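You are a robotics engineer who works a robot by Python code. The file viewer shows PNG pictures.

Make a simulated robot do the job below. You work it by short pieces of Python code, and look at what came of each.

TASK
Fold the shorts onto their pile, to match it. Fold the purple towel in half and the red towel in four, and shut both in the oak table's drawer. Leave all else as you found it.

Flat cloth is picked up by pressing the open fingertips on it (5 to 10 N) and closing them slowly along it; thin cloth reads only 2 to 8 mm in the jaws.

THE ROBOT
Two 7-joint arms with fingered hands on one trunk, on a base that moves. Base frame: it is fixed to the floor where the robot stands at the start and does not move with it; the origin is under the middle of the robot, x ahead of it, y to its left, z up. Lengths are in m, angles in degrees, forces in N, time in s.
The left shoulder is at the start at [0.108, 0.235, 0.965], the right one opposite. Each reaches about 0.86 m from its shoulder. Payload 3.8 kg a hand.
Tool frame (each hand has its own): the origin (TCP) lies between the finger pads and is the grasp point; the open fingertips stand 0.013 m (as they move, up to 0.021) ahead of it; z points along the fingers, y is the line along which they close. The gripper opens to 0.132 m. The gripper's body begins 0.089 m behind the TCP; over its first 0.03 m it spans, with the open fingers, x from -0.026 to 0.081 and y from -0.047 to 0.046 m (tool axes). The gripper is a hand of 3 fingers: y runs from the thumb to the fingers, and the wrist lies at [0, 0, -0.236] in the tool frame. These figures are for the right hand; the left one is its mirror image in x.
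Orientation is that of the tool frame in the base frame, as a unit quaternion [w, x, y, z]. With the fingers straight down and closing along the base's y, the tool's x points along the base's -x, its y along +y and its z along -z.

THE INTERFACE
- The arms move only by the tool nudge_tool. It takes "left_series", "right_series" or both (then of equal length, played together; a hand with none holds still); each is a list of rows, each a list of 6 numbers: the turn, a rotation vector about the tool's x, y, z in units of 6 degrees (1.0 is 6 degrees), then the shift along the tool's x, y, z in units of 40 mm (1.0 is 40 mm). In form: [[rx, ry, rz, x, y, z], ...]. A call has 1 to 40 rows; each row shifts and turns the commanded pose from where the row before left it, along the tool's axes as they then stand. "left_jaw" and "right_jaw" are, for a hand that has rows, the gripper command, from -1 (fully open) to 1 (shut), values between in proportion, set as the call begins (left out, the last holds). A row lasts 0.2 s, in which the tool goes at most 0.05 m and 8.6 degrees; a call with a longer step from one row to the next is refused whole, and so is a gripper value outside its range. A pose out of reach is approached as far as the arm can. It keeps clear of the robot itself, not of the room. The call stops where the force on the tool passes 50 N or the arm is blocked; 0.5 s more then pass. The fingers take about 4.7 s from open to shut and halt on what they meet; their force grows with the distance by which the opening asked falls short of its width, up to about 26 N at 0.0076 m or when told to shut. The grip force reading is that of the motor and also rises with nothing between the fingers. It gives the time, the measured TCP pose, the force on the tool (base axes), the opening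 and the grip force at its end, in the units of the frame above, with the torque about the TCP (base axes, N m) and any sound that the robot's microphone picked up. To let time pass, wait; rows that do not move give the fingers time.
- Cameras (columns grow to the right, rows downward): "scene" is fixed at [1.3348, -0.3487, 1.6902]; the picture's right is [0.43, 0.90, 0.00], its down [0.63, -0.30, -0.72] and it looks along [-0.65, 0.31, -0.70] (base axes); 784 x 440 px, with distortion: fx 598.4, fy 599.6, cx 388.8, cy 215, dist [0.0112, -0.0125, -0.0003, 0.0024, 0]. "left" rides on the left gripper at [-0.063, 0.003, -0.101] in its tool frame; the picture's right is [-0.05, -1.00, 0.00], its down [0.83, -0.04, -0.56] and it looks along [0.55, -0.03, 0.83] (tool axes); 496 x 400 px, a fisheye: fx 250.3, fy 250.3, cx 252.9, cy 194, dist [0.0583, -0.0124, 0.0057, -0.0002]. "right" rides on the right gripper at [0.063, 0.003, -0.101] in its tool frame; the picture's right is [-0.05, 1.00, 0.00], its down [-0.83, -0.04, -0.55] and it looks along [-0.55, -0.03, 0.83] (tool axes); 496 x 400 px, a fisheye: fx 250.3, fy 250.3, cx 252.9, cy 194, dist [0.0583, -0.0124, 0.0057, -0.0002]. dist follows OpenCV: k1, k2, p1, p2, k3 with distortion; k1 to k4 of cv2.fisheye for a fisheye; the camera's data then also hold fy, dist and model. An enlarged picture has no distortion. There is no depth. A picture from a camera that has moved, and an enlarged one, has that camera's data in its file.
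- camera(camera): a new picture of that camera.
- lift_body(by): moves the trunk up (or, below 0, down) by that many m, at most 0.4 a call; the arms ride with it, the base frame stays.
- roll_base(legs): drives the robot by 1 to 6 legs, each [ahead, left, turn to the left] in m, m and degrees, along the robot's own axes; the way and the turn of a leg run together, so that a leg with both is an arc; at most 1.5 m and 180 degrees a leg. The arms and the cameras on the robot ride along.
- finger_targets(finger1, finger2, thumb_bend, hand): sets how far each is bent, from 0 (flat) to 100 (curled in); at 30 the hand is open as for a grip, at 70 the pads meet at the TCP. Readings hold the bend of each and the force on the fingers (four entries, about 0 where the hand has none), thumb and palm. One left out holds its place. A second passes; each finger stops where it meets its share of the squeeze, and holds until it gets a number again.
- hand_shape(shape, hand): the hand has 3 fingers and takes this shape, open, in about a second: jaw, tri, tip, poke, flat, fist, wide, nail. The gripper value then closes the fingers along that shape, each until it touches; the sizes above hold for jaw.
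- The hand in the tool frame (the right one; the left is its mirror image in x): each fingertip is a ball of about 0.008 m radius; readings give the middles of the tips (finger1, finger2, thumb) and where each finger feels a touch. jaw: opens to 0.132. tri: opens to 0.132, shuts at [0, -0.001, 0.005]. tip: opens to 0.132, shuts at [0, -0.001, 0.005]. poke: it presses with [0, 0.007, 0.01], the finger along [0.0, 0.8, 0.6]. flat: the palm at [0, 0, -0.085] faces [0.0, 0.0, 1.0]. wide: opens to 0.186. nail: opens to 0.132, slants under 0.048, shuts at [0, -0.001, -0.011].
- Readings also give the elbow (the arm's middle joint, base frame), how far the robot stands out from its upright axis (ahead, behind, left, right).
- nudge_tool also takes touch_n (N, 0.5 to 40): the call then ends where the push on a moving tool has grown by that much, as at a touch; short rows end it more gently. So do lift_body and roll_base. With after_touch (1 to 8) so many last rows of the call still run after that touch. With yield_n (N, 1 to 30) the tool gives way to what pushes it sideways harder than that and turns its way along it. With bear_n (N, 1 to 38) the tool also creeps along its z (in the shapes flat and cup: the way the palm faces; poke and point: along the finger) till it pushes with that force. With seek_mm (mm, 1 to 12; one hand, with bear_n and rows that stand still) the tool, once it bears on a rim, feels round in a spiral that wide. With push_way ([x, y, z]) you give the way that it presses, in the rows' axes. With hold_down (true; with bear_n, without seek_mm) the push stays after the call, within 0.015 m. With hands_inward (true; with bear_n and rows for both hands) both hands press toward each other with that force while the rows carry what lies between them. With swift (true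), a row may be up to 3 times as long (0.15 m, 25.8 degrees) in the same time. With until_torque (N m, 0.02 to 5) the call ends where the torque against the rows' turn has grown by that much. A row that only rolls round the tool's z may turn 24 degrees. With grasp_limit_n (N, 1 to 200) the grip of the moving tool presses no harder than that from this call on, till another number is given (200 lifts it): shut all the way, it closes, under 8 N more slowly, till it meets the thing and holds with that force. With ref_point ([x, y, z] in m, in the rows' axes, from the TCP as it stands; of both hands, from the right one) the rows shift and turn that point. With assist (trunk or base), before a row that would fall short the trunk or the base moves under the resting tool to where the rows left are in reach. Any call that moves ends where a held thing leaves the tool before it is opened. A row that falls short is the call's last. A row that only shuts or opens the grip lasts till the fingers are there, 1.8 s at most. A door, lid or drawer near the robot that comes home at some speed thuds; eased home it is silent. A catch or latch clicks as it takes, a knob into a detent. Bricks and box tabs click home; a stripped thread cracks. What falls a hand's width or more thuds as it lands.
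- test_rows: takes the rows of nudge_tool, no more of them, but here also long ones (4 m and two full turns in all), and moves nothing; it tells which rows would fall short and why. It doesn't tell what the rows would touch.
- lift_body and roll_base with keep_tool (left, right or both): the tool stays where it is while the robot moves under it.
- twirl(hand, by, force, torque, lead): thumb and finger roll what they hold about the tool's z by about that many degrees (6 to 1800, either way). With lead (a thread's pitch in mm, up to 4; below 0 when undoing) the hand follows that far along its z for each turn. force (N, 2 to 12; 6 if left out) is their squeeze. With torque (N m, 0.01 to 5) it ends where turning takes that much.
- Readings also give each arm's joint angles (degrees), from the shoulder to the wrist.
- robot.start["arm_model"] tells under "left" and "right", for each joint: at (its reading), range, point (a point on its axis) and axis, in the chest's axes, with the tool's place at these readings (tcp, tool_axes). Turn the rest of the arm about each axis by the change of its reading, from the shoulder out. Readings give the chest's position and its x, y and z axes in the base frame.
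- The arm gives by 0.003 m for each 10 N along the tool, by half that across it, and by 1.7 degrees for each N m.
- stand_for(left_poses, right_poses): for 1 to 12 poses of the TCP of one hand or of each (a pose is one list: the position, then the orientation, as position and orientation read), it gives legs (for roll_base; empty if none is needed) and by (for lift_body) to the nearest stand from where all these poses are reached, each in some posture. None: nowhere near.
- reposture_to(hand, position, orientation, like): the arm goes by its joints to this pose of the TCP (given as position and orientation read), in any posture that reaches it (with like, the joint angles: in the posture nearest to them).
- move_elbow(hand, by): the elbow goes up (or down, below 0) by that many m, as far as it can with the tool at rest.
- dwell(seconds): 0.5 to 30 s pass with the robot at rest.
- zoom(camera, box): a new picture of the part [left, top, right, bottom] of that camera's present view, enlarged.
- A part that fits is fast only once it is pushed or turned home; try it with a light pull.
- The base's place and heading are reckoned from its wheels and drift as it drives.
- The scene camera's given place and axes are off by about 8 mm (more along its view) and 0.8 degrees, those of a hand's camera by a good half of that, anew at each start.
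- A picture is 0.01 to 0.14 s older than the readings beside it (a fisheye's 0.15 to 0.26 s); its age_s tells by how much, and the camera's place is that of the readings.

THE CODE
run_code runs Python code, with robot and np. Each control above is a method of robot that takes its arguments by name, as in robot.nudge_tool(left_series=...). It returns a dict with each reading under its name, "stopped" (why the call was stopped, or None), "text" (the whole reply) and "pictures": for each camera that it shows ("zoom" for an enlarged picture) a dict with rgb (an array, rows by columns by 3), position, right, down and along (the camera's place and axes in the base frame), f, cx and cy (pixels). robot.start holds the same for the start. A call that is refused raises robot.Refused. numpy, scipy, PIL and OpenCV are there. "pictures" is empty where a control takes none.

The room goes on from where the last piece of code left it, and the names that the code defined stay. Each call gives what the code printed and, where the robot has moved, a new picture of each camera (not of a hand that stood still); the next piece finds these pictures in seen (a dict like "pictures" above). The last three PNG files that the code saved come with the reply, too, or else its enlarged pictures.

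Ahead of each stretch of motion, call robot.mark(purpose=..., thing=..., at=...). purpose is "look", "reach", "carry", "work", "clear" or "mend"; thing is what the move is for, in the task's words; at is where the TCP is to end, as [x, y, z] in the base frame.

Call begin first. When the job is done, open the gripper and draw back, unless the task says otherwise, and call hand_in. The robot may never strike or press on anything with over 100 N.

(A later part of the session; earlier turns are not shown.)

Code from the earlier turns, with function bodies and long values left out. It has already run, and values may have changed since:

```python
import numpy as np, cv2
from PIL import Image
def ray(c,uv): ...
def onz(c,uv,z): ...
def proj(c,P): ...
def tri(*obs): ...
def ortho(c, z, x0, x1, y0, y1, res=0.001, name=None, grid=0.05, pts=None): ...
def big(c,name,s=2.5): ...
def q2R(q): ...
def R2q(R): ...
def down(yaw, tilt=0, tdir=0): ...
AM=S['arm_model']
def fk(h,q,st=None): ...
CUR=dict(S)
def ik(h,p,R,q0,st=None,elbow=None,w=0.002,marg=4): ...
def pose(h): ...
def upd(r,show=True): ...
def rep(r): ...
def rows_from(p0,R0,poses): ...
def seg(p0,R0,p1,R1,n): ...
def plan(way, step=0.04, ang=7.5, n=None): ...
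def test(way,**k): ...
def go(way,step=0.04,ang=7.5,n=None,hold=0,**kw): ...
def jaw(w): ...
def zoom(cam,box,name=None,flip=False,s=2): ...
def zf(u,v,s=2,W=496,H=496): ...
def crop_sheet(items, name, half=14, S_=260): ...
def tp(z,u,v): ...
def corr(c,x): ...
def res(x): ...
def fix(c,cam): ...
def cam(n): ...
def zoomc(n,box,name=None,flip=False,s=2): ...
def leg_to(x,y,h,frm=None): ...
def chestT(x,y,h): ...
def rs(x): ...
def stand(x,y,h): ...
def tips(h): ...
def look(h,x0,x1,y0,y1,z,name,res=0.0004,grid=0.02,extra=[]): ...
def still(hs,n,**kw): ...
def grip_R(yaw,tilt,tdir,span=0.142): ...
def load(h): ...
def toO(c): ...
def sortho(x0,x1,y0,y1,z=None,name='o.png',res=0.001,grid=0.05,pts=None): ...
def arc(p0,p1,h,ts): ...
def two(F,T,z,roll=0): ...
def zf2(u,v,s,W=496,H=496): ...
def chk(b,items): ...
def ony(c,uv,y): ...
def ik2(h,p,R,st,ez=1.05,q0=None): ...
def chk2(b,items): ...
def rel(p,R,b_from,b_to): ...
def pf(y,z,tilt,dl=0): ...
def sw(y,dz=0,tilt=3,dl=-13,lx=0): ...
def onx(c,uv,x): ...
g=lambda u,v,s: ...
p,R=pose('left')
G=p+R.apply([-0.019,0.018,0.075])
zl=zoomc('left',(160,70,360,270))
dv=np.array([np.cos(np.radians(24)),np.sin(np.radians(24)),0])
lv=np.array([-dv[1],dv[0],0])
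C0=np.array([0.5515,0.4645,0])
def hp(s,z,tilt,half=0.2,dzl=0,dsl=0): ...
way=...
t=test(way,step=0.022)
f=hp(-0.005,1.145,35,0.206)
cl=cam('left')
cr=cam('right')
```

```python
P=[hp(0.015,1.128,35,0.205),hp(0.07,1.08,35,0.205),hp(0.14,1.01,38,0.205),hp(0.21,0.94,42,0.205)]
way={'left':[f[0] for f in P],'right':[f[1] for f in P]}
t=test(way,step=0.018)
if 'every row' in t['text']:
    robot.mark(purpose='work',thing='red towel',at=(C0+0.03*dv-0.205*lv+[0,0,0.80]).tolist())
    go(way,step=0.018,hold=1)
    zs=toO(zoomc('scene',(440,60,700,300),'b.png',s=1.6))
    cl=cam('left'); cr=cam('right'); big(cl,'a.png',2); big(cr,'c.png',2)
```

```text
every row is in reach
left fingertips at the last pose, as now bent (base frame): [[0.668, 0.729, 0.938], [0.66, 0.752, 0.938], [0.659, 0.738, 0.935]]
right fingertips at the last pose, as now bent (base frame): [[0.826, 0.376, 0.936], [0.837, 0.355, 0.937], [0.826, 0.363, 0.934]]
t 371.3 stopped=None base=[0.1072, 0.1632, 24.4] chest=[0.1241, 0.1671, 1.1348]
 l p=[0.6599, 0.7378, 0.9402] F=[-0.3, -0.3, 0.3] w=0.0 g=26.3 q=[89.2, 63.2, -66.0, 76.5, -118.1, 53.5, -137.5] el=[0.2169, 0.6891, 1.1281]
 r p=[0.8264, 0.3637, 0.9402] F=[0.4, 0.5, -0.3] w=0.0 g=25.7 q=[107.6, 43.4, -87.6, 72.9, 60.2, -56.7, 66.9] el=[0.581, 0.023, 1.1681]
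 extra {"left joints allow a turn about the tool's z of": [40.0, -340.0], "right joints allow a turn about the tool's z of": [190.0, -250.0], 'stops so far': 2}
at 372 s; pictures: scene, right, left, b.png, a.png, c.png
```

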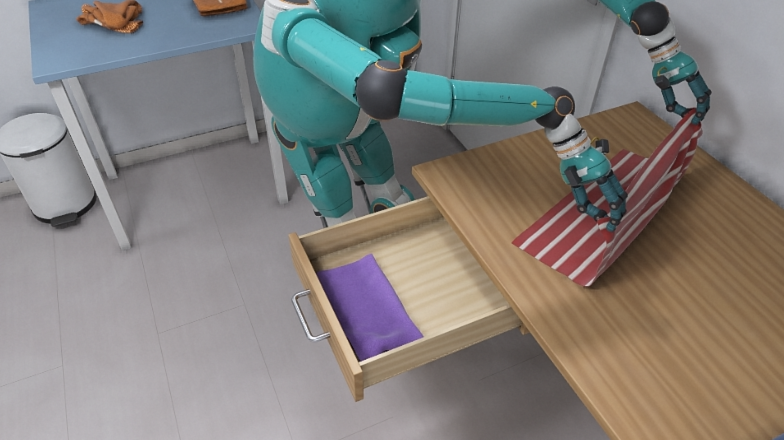

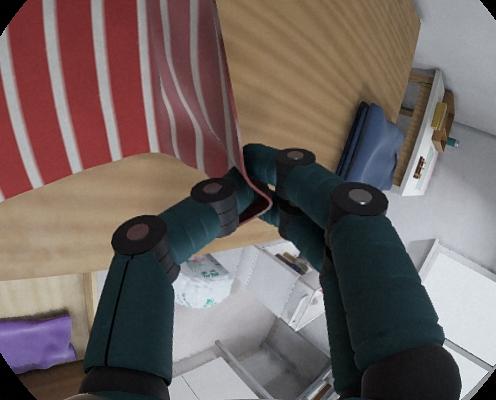

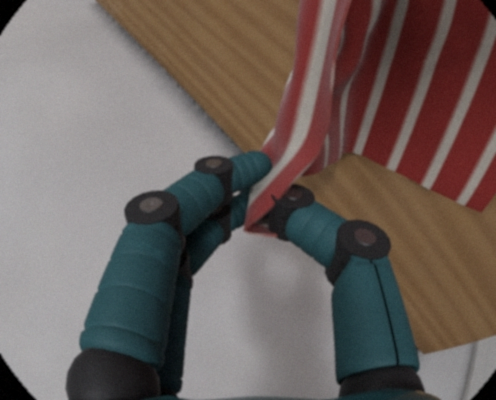

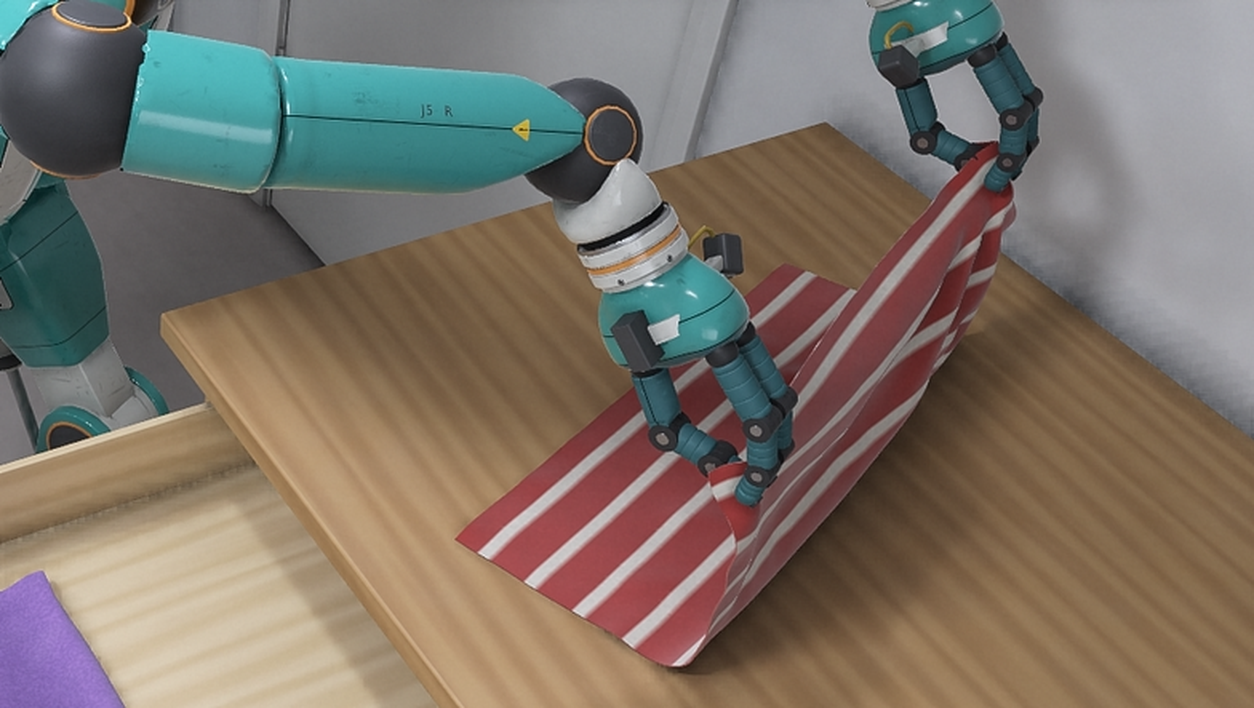

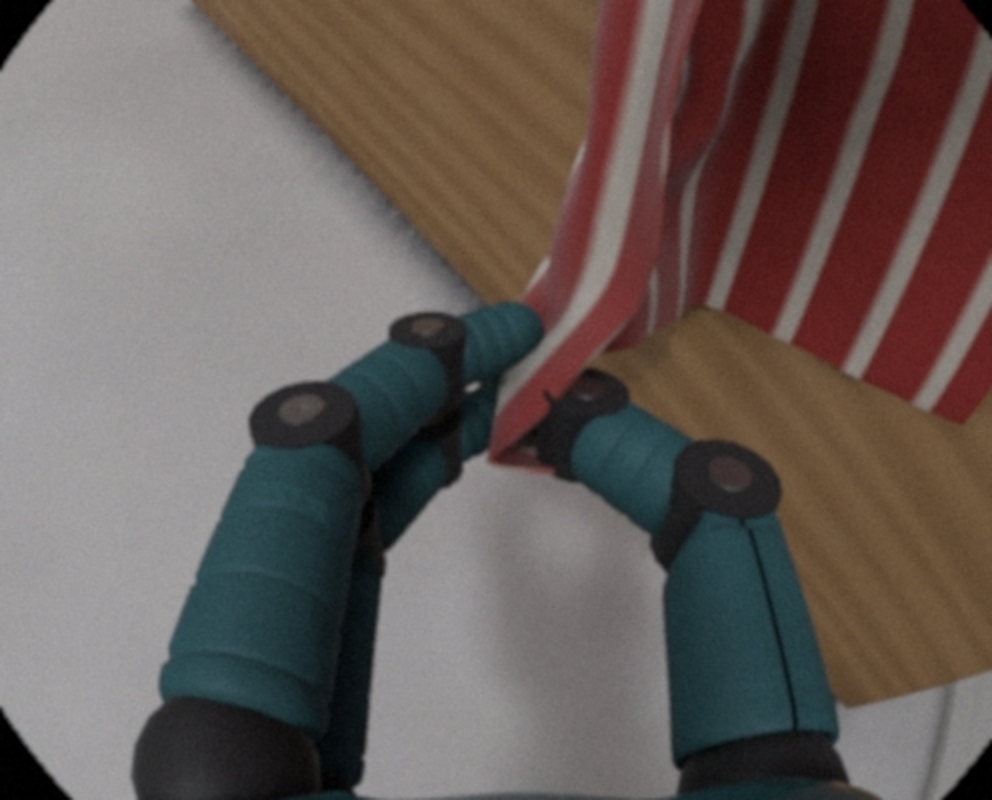

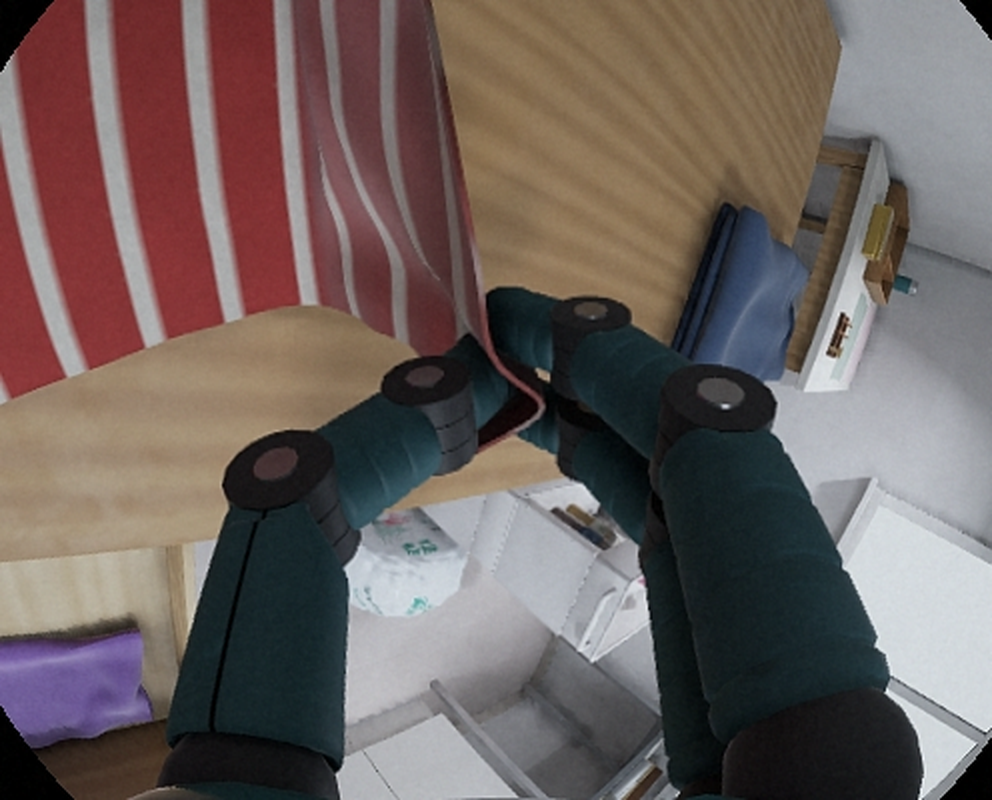

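```python
Ec=onz(zs,[g(455,540,1.6)],0.773)[0]; Bc=onz(zs,[g(785,264,1.6)],0.773)[0]; Bl=onz(cl,[g(963,422,2)],0.773)[0]; M=onz(zs,[g(678,665,1.6)],0.777)[0]
sl=lambda p:(round(float((p-C0)@dv),4),round(float((p-C0)@lv),4))
print(Ec,sl(Ec),Bc,sl(Bc),Bl,sl(Bl),'mid stripe',sl(M),np.linalg.norm(Ec-Bc))
```

```text
[0.67272159 0.27656361 0.773     ] (0.0343, -0.221) [0.52557877 0.71832239 0.773     ] (0.0796, 0.2424) [0.52529615 0.71352058 0.773     ] (0.0773, 0.2381) mid stripe (0.2115, -0.2286) 0.4656198353599048
at 372 s; pictures: none, as the robot has not moved
```

```python
Bc2=(Bc+Bl)/2; Mc=(Ec+Bc2)/2; Mc[2]=0; ev=Bc2-Ec; ev[2]=0; ev/=np.linalg.norm(ev); d2=np.array([ev[1],-ev[0],0]); az2=float(np.degrees(np.arctan2(d2[1],d2[0]))); print(Mc,az2)
def hq(s,z,tilt,half=0.205,dsl=0,dl=0):
    return ((Mc+(s+dsl)*d2+(half+dl)*ev+[0,0,z-0.003],down(az2,tilt,az2)),(Mc+s*d2-(half-dl)*ev+[0,0,z+0.002],down(az2,tilt,az2)))
P=[hq(0.11,0.91,45,dsl=-0.005,dl=-0.003),hq(0.06,0.86,50),hq(0.033,0.82,55)]
way={'left':[f[0] for f in P],'right':[f[1] for f in P]}
t=test(way,step=0.016)
if 'every row' in t['text']:
    go(way,step=0.016,hold=1)
    zs=toO(zoomc('scene',(470,90,710,310),'b.png',s=1.6))
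    cl=cam('left'); cr=cam('right'); big(cl,'a.png',2); big(cr,'c.png',2)
```

```text
[0.59907953 0.49624255 0.        ] 18.532484889664996
every row is in reach
left fingertips at the last pose, as now bent (base frame): [[0.572, 0.691, 0.816], [0.567, 0.715, 0.816], [0.566, 0.702, 0.812]]
right fingertips at the last pose, as now bent (base frame): [[0.698, 0.325, 0.819], [0.706, 0.303, 0.82], [0.697, 0.312, 0.815]]
t 375.2 stopped=None base=[0.1073, 0.1632, 24.4] chest=[0.1244, 0.1672, 1.1349]
 l p=[0.565, 0.7013, 0.8168] F=[-0.3, -0.6, 0.0] w=0.0 g=26.4 q=[58.7, 71.2, -59.5, 101.8, -162.6, 38.8, -106.3] el=[0.1091, 0.712, 1.0521]
 r p=[0.6969, 0.3123, 0.8213] F=[0.4, 0.7, -0.3] w=0.0 g=25.7 q=[94.1, 44.2, -97.5, 106.4, 17.7, -77.2, 112.5] el=[0.5812, -0.007, 1.093]
 extra {"left joints allow a turn about the tool's z of": [70.0, -360.0], "right joints allow a turn about the tool's z of": [150.0, -330.0], 'stops so far': 2}
at 376 s; pictures: scene, right, left, b.png, a.png, c.png
```

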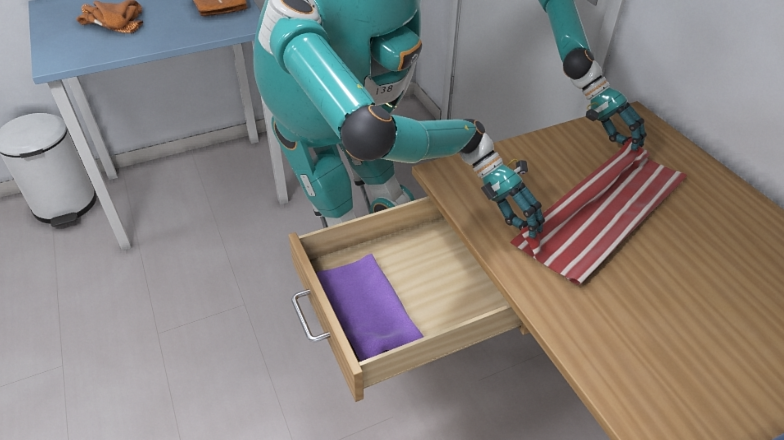

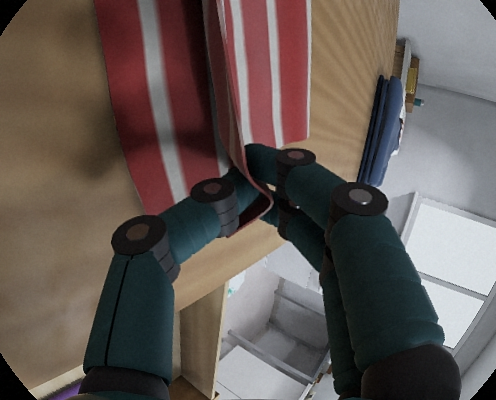

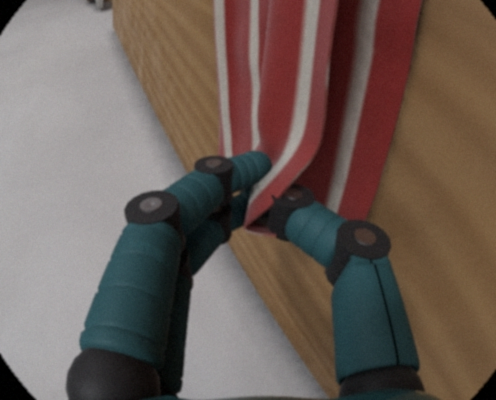

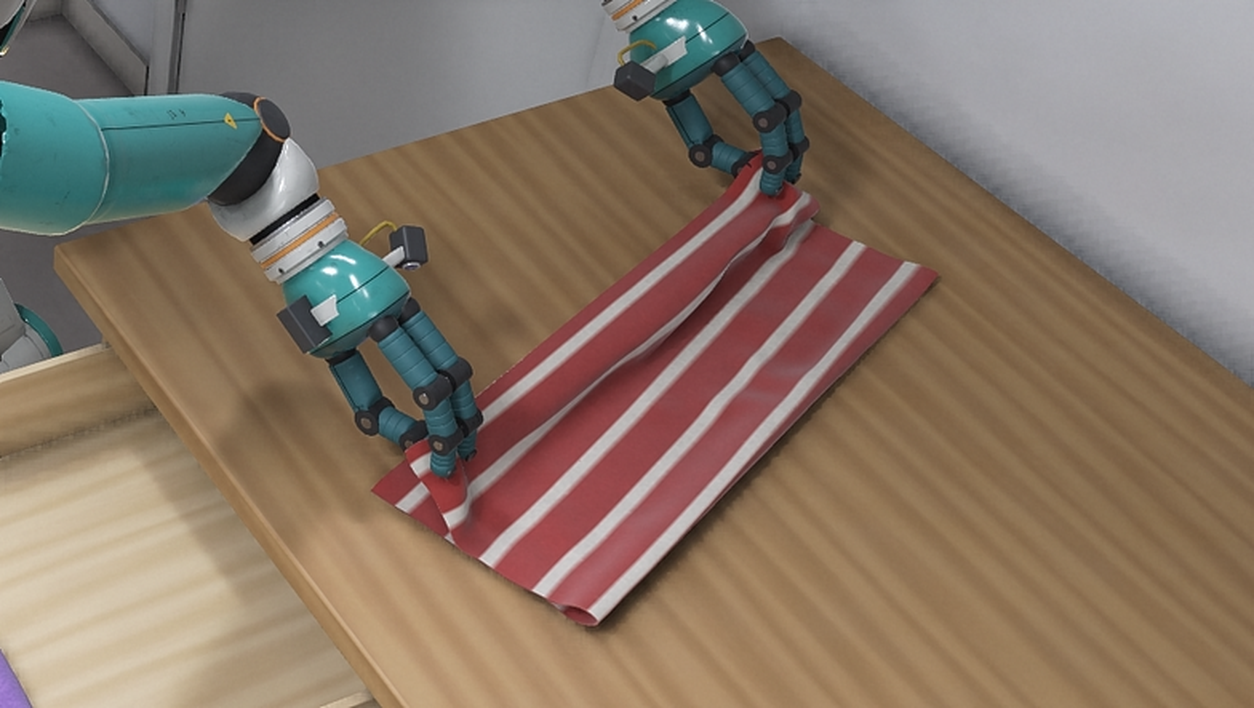

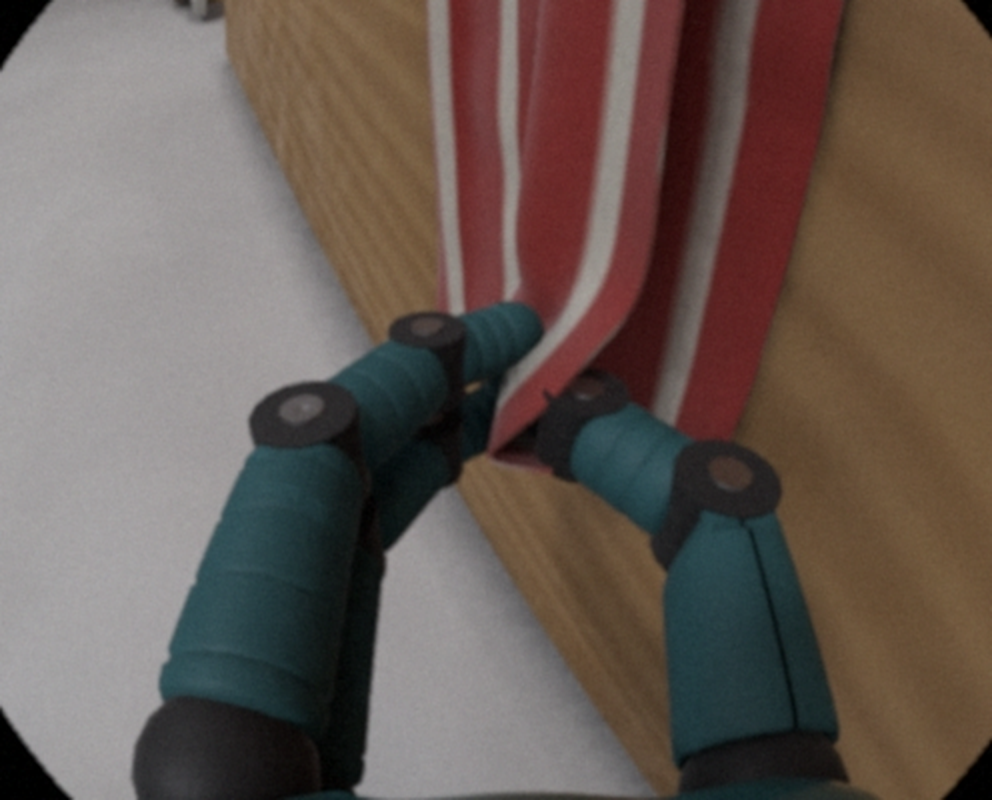

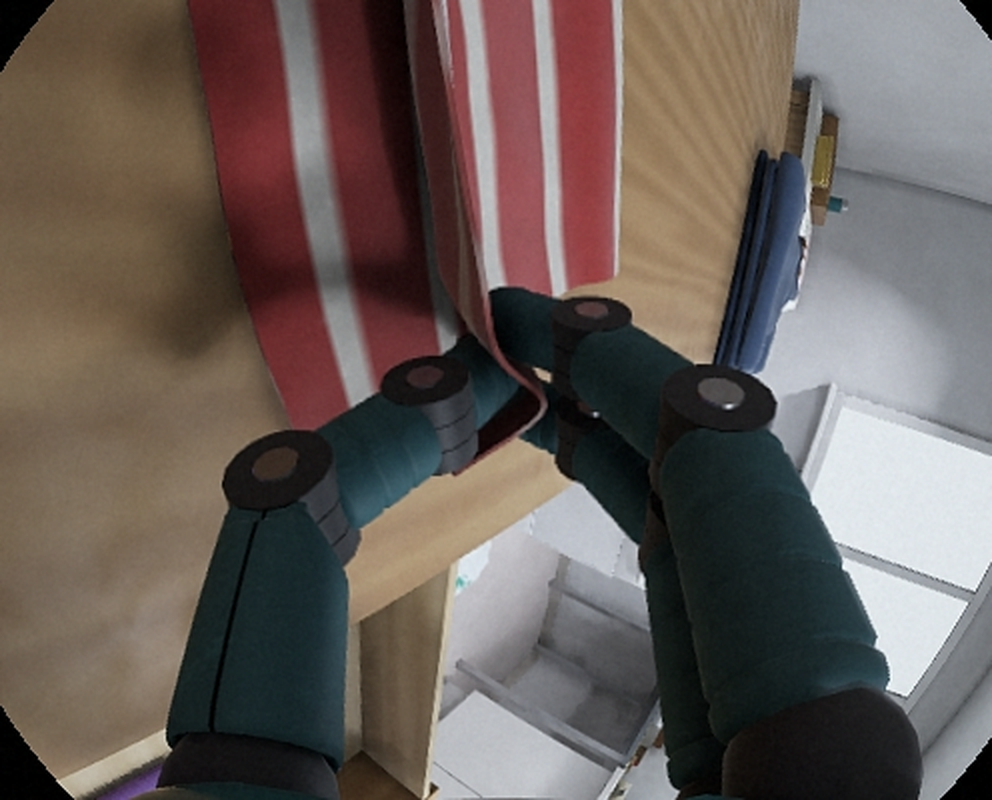

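```python
def so(p): p=np.array(p); return (round(float((p-Mc)@d2),4),round(float((p-Mc)@ev),4))
for n,uv,zz in [('E',(371,490),0.773),('fold R',(598,625),0.779),('stripe5 R',(592,617),0.786),('stripe4 R',(540,591),0.778),('stripe3 R',(488,562),0.778),('fold L',(938,273),0.779),('stripe5 L',(912,264),0.781),('stripe4 L',(858,244),0.778),('stripe3 L',(810,224),0.778),('fold mid',(790,440),0.779)]:
    print(n,so(onz(zs,[g(*uv,1.6)],zz)[0]))
print('bottom edge left cam',[so(q) for q in onz(cl,[g(738,435,2),g(790,260,2),g(835,50,2)],0.770)])
print('bottom edge right cam',[so(q) for q in onz(cr,[g(288,430,2),g(232,255,2),g(192,20,2)],0.776)])
print(so(pose('left')[0]),so(pose('right')[0]))
```

```text
E (-0.0031, -0.2317)
fold R (0.1674, -0.2303)
stripe5 R (0.1634, -0.2337)
stripe4 R (0.1265, -0.2314)
stripe3 R (0.0897, -0.2343)
fold L (0.1603, 0.2436)
stripe5 L (0.1425, 0.237)
stripe4 L (0.1019, 0.2346)
stripe3 L (0.0645, 0.2311)
fold mid (0.1703, 0.0029)
bottom edge left cam [(-0.0067, 0.2165), (-0.0049, 0.1691), (-0.0045, 0.1237)]
bottom edge right cam [(-0.0027, -0.217), (-0.0029, -0.1692), (-0.0013, -0.1192)]
(0.0329, 0.2053) (0.0343, -0.2055)
at 376 s; pictures: none, as the robot has not moved
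```

```python
P=[hq(0.09,0.885,50),hq(0.175,0.928,45,dsl=0.005),hq(0.11,0.883,50,dsl=0.002),hq(0.06,0.832,55,dsl=0.004),hq(0.032,0.806,55,dsl=0.006)]
way={'left':[f[0] for f in P],'right':[f[1] for f in P]}
t=test(way,step=0.018)
if 'every row' in t['text']:
    robot.mark(purpose='mend',thing='red towel',at=P[-1][1][0].tolist())
    go(way,step=[0.022,0.022,0.018,0.016,0.012],hold=1)
    zs=toO(zoomc('scene',(470,90,710,310),'b.png',s=1.6))
    cl=cam('left'); cr=cam('right'); big(cl,'a.png',2); big(cr,'c.png',2)
```

```text
every row is in reach
left fingertips at the last pose, as now bent (base frame): [[0.578, 0.693, 0.801], [0.572, 0.716, 0.801], [0.571, 0.703, 0.798]]
right fingertips at the last pose, as now bent (base frame): [[0.696, 0.325, 0.805], [0.704, 0.302, 0.806], [0.695, 0.312, 0.802]]
t 383.5 stopped=None base=[0.1073, 0.1632, 24.4] chest=[0.1239, 0.167, 1.1358]
 l p=[0.5697, 0.7032, 0.8034] F=[-0.1, -0.3, 0.3] w=0.0 g=26.2 q=[55.8, 68.1, -56.6, 98.9, -164.1, 38.1, -108.3] el=[0.1109, 0.7062, 1.035]
 r p=[0.6948, 0.3119, 0.8077] F=[0.1, 1.1, -0.2] w=0.0 g=25.5 q=[92.3, 43.0, -98.0, 105.0, 15.9, -77.1, 113.9] el=[0.5791, -0.0048, 1.0841]
 extra {"left joints allow a turn about the tool's z of": [60.0, -360.0], "right joints allow a turn about the tool's z of": [150.0, -330.0], 'stops so far': 2}
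at 384 s; pictures: scene, right, left, b.png, a.png, c.png
```

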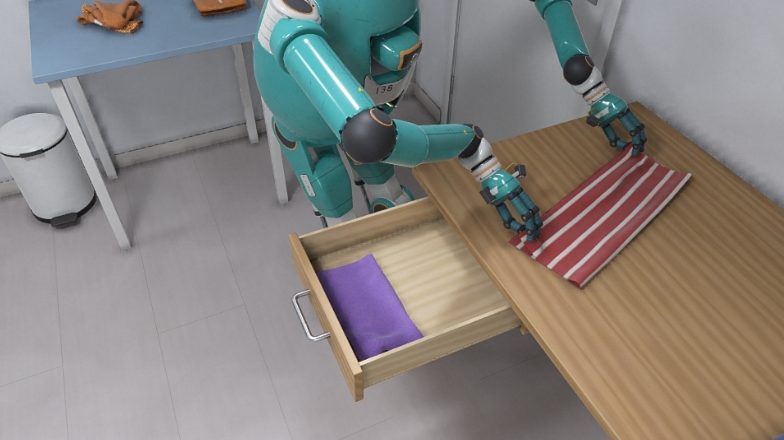

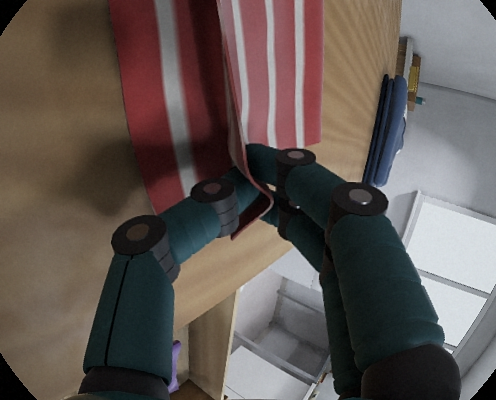

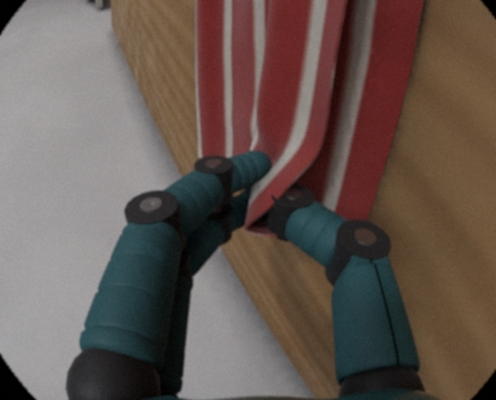

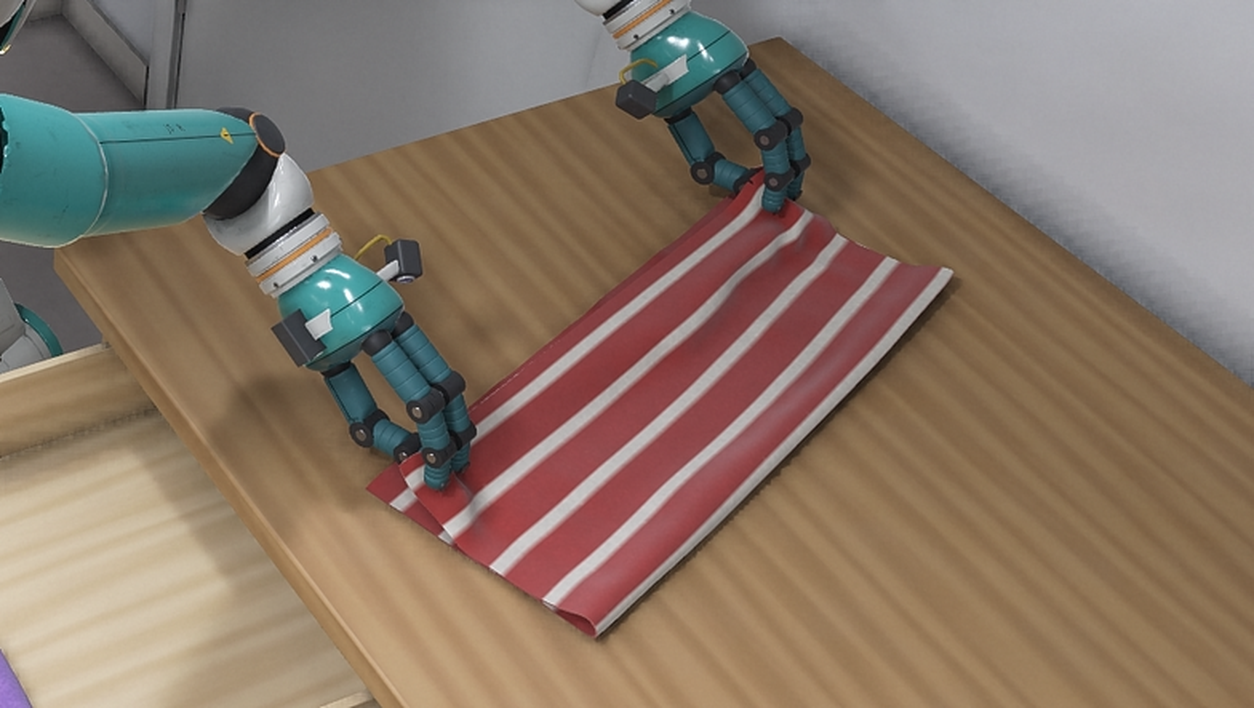

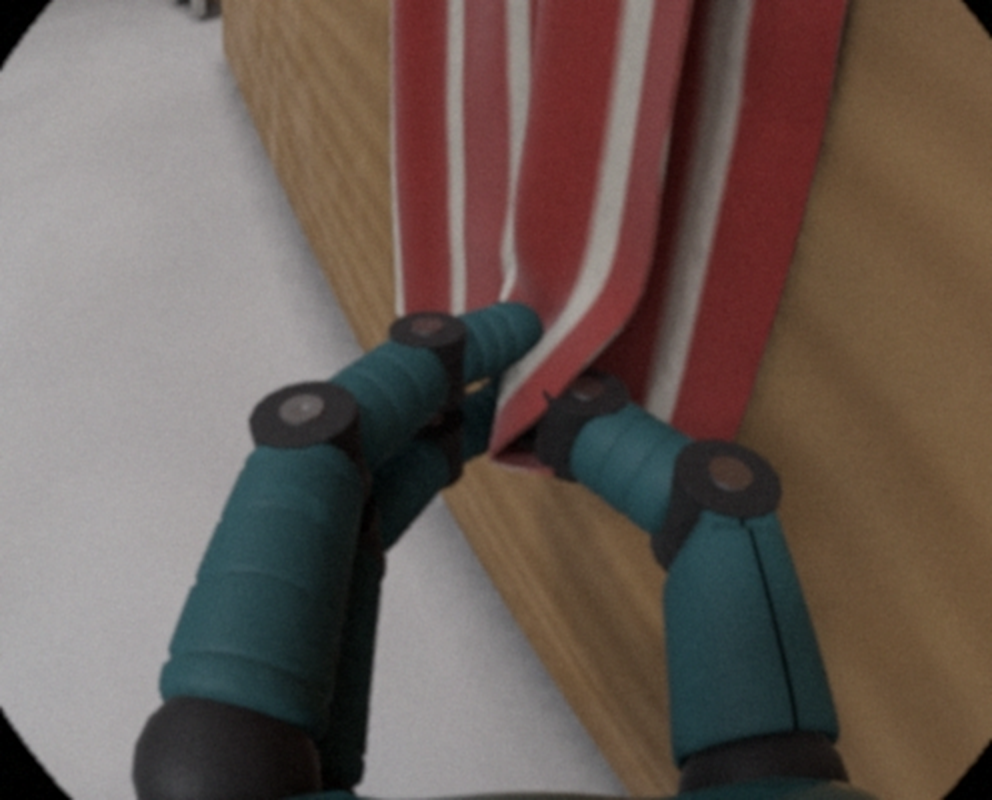

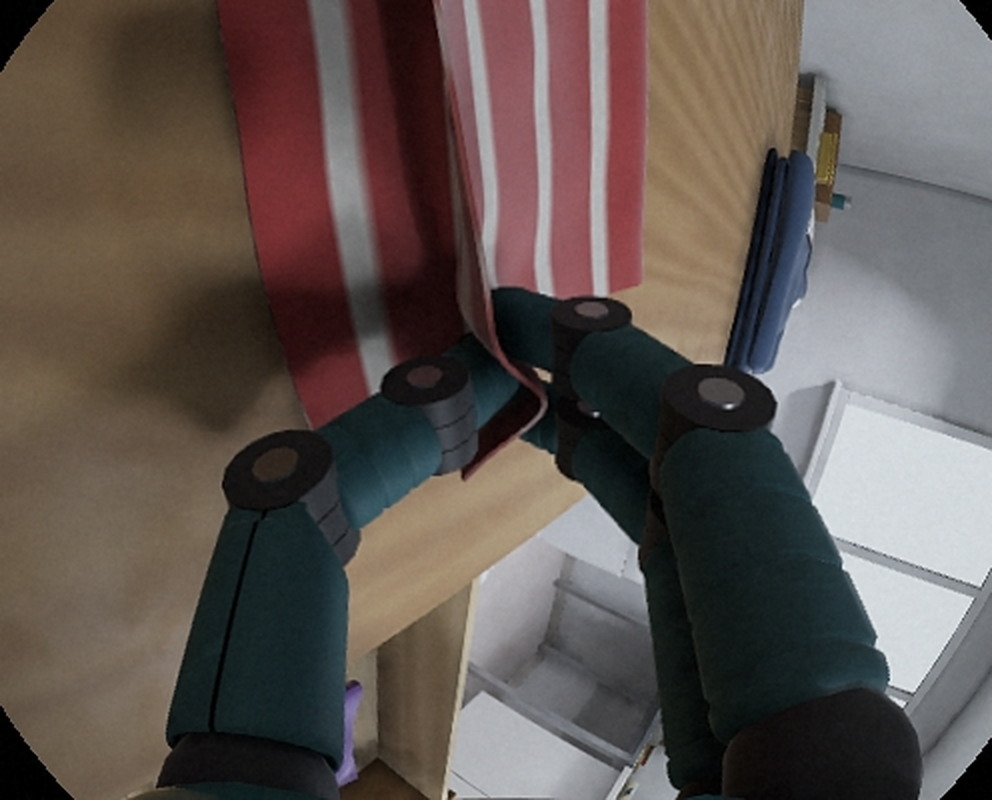

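```python
import inspect
print(pose('left'), pose('right'))
print(tips('left'), tips('right'))
```

```text
(array([0.5697, 0.7032, 0.8034]), Rotation.from_matrix(array([[-3.22653560e-01,  5.41873951e-01,  7.76058826e-01],
                            [ 9.46517122e-01,  1.84600644e-01,  2.64627928e-01],
                            [ 1.34022248e-04,  8.19936109e-01, -5.72455028e-01]]))) (array([0.6948, 0.3119, 0.8077]), Rotation.from_matrix(array([[-0.31424553,  0.54461663,  0.7775876 ],
                            [ 0.94932982,  0.17616872,  0.26026423],
                            [ 0.00475761,  0.81997397, -0.57238104]])))
[[0.5774373  0.69368802 0.80128188]
 [0.57112604 0.7163644  0.80181098]
 [0.57182724 0.70413709 0.79885613]] [[0.69604491 0.32486351 0.80445385]
 [0.70444141 0.30277643 0.80581752]
 [0.69473454 0.31243838 0.80104223]]
at 384 s; pictures: none, as the robot has not moved
```

```python
c=cam('scene'); big(c,'a.png',2)
big(cam('left'),'b.png',2); big(cam('right'),'c.png',2)
```

```text
at 384 s; pictures: a.png, b.png, c.png
```

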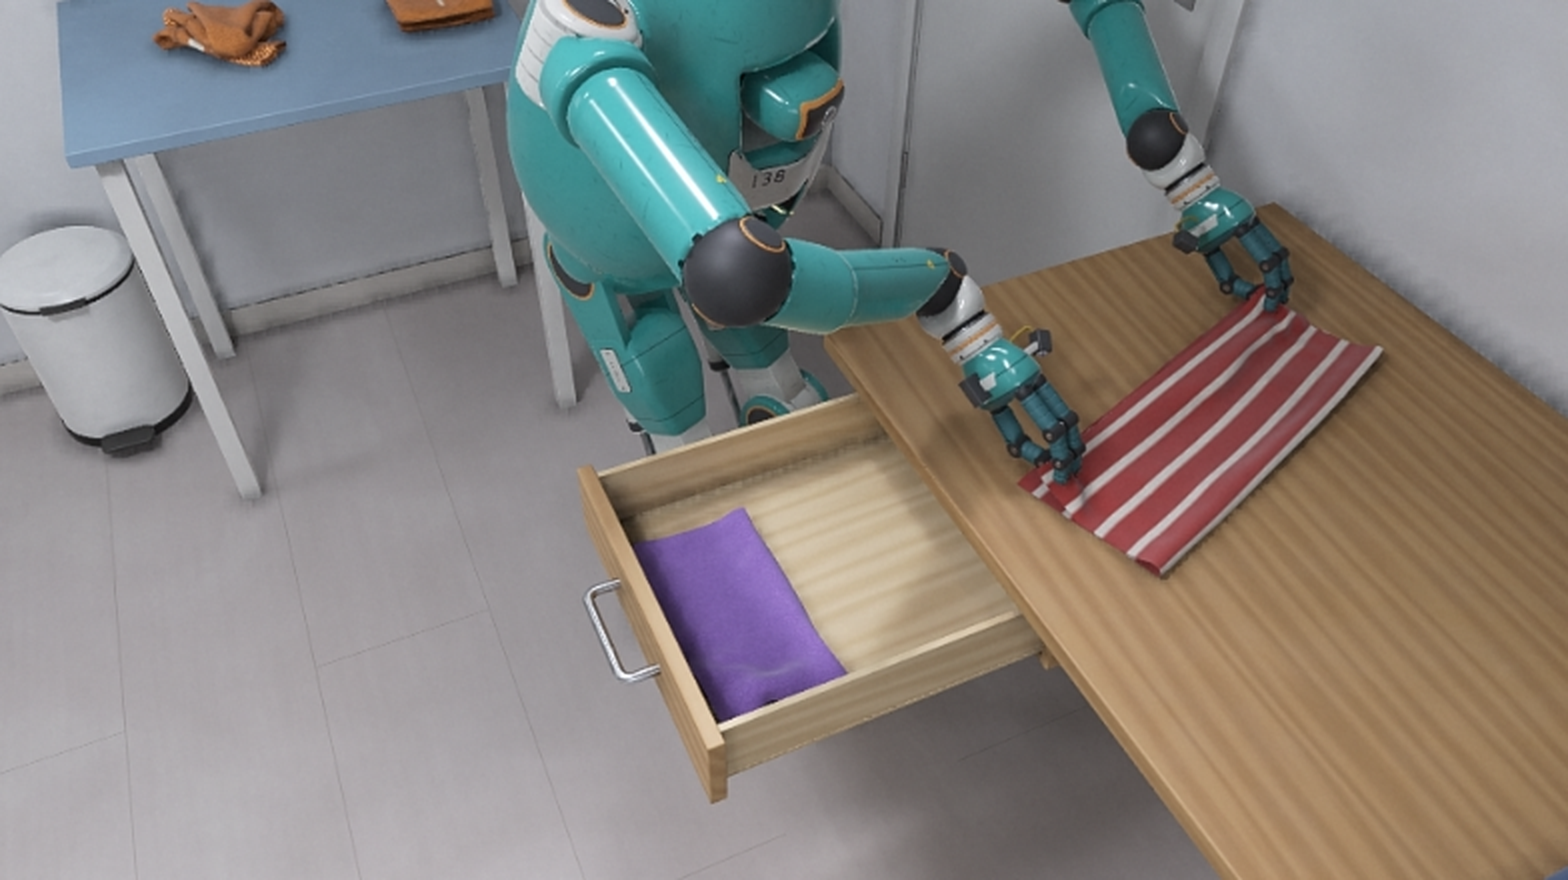

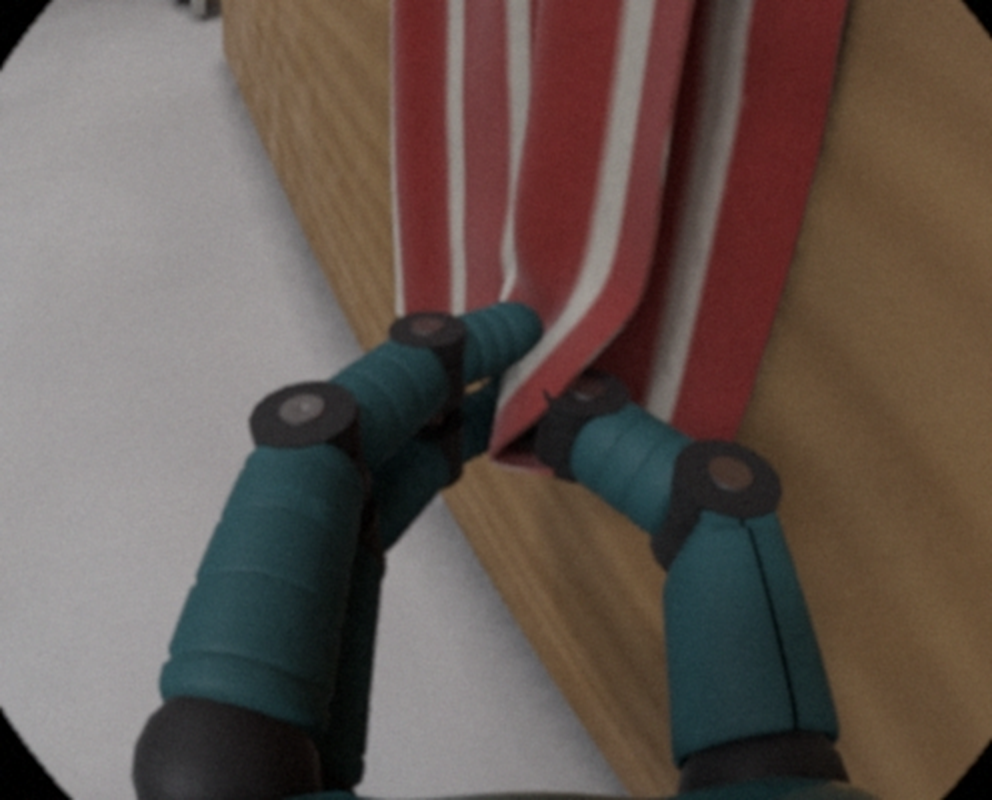

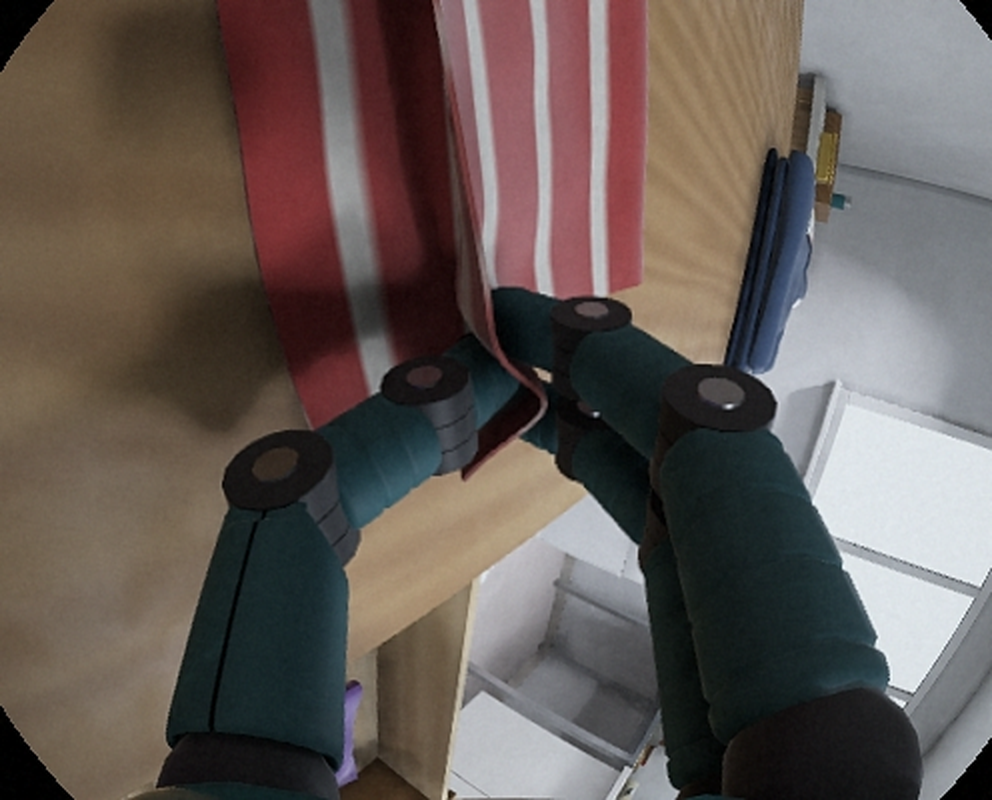

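```python
print({h:AM[h]['range'] for h in AM if h in('left','right')})
print({k:CUR[k] for k in CUR if 'joint' in k or 'elbow' in k or 'chest' in k or 'out' in k or 'robot' in k})
c=toO(cam('scene'))
for h in('left','right'):
    print(h,proj(c,[cam(h)['position']]))
zoom('scene',(440,110,600,260),'a.png',s=1.6); zoom('scene',(550,40,710,190),'b.png',s=1.6); zoom('scene',(500,215,630,300),'c.png',s=1.6)
```

```text
{'left': [[-66.0, 170.0], [-23.0, 147.0], [-147.0, 147.0], [2.0, 144.0], [-164.0, 164.0], [-115.0, 115.0], [-172.0, 172.0]], 'right': [[-66.0, 170.0], [-23.0, 147.0], [-147.0, 147.0], [2.0, 144.0], [-164.0, 164.0], [-115.0, 115.0], [-172.0, 172.0]]}
{'left_joint angles': [55.8, 68.1, -56.6, 98.9, -164.1, 38.1, -108.3], 'left_elbow': [0.1109, 0.7062, 1.035], 'right_joint angles': [92.3, 43.0, -98.0, 105.0, 15.9, -77.1, 113.9], 'right_elbow': [0.5791, -0.0048, 1.0841], 'robot x, y, heading': [0.1073, 0.1632, 24.4], 'stands out': [0.66, 0.28, 0.57, 0.41], 'chest position': [0.1239, 0.167, 1.1358], 'chest axes': [[0.8639, 0.3874, -0.322], [-0.4092, 0.9125, 0.0001], [0.2938, 0.1317, 0.9467]], "left joints allow a turn about the tool's z of": [60.0, -360.0], "right joints allow a turn about the tool's z of": [150.0, -330.0], 'right hand out of reach, approached as far as the arm can': 'row 2 (row 2: the arm is stretched; short by 0.0 m and 0.0 degrees)'}
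left [[597.55306002 127.48678348]]
right [[524.47303716 178.75469832]]
at 384 s; pictures: a.png, b.png, c.png
```

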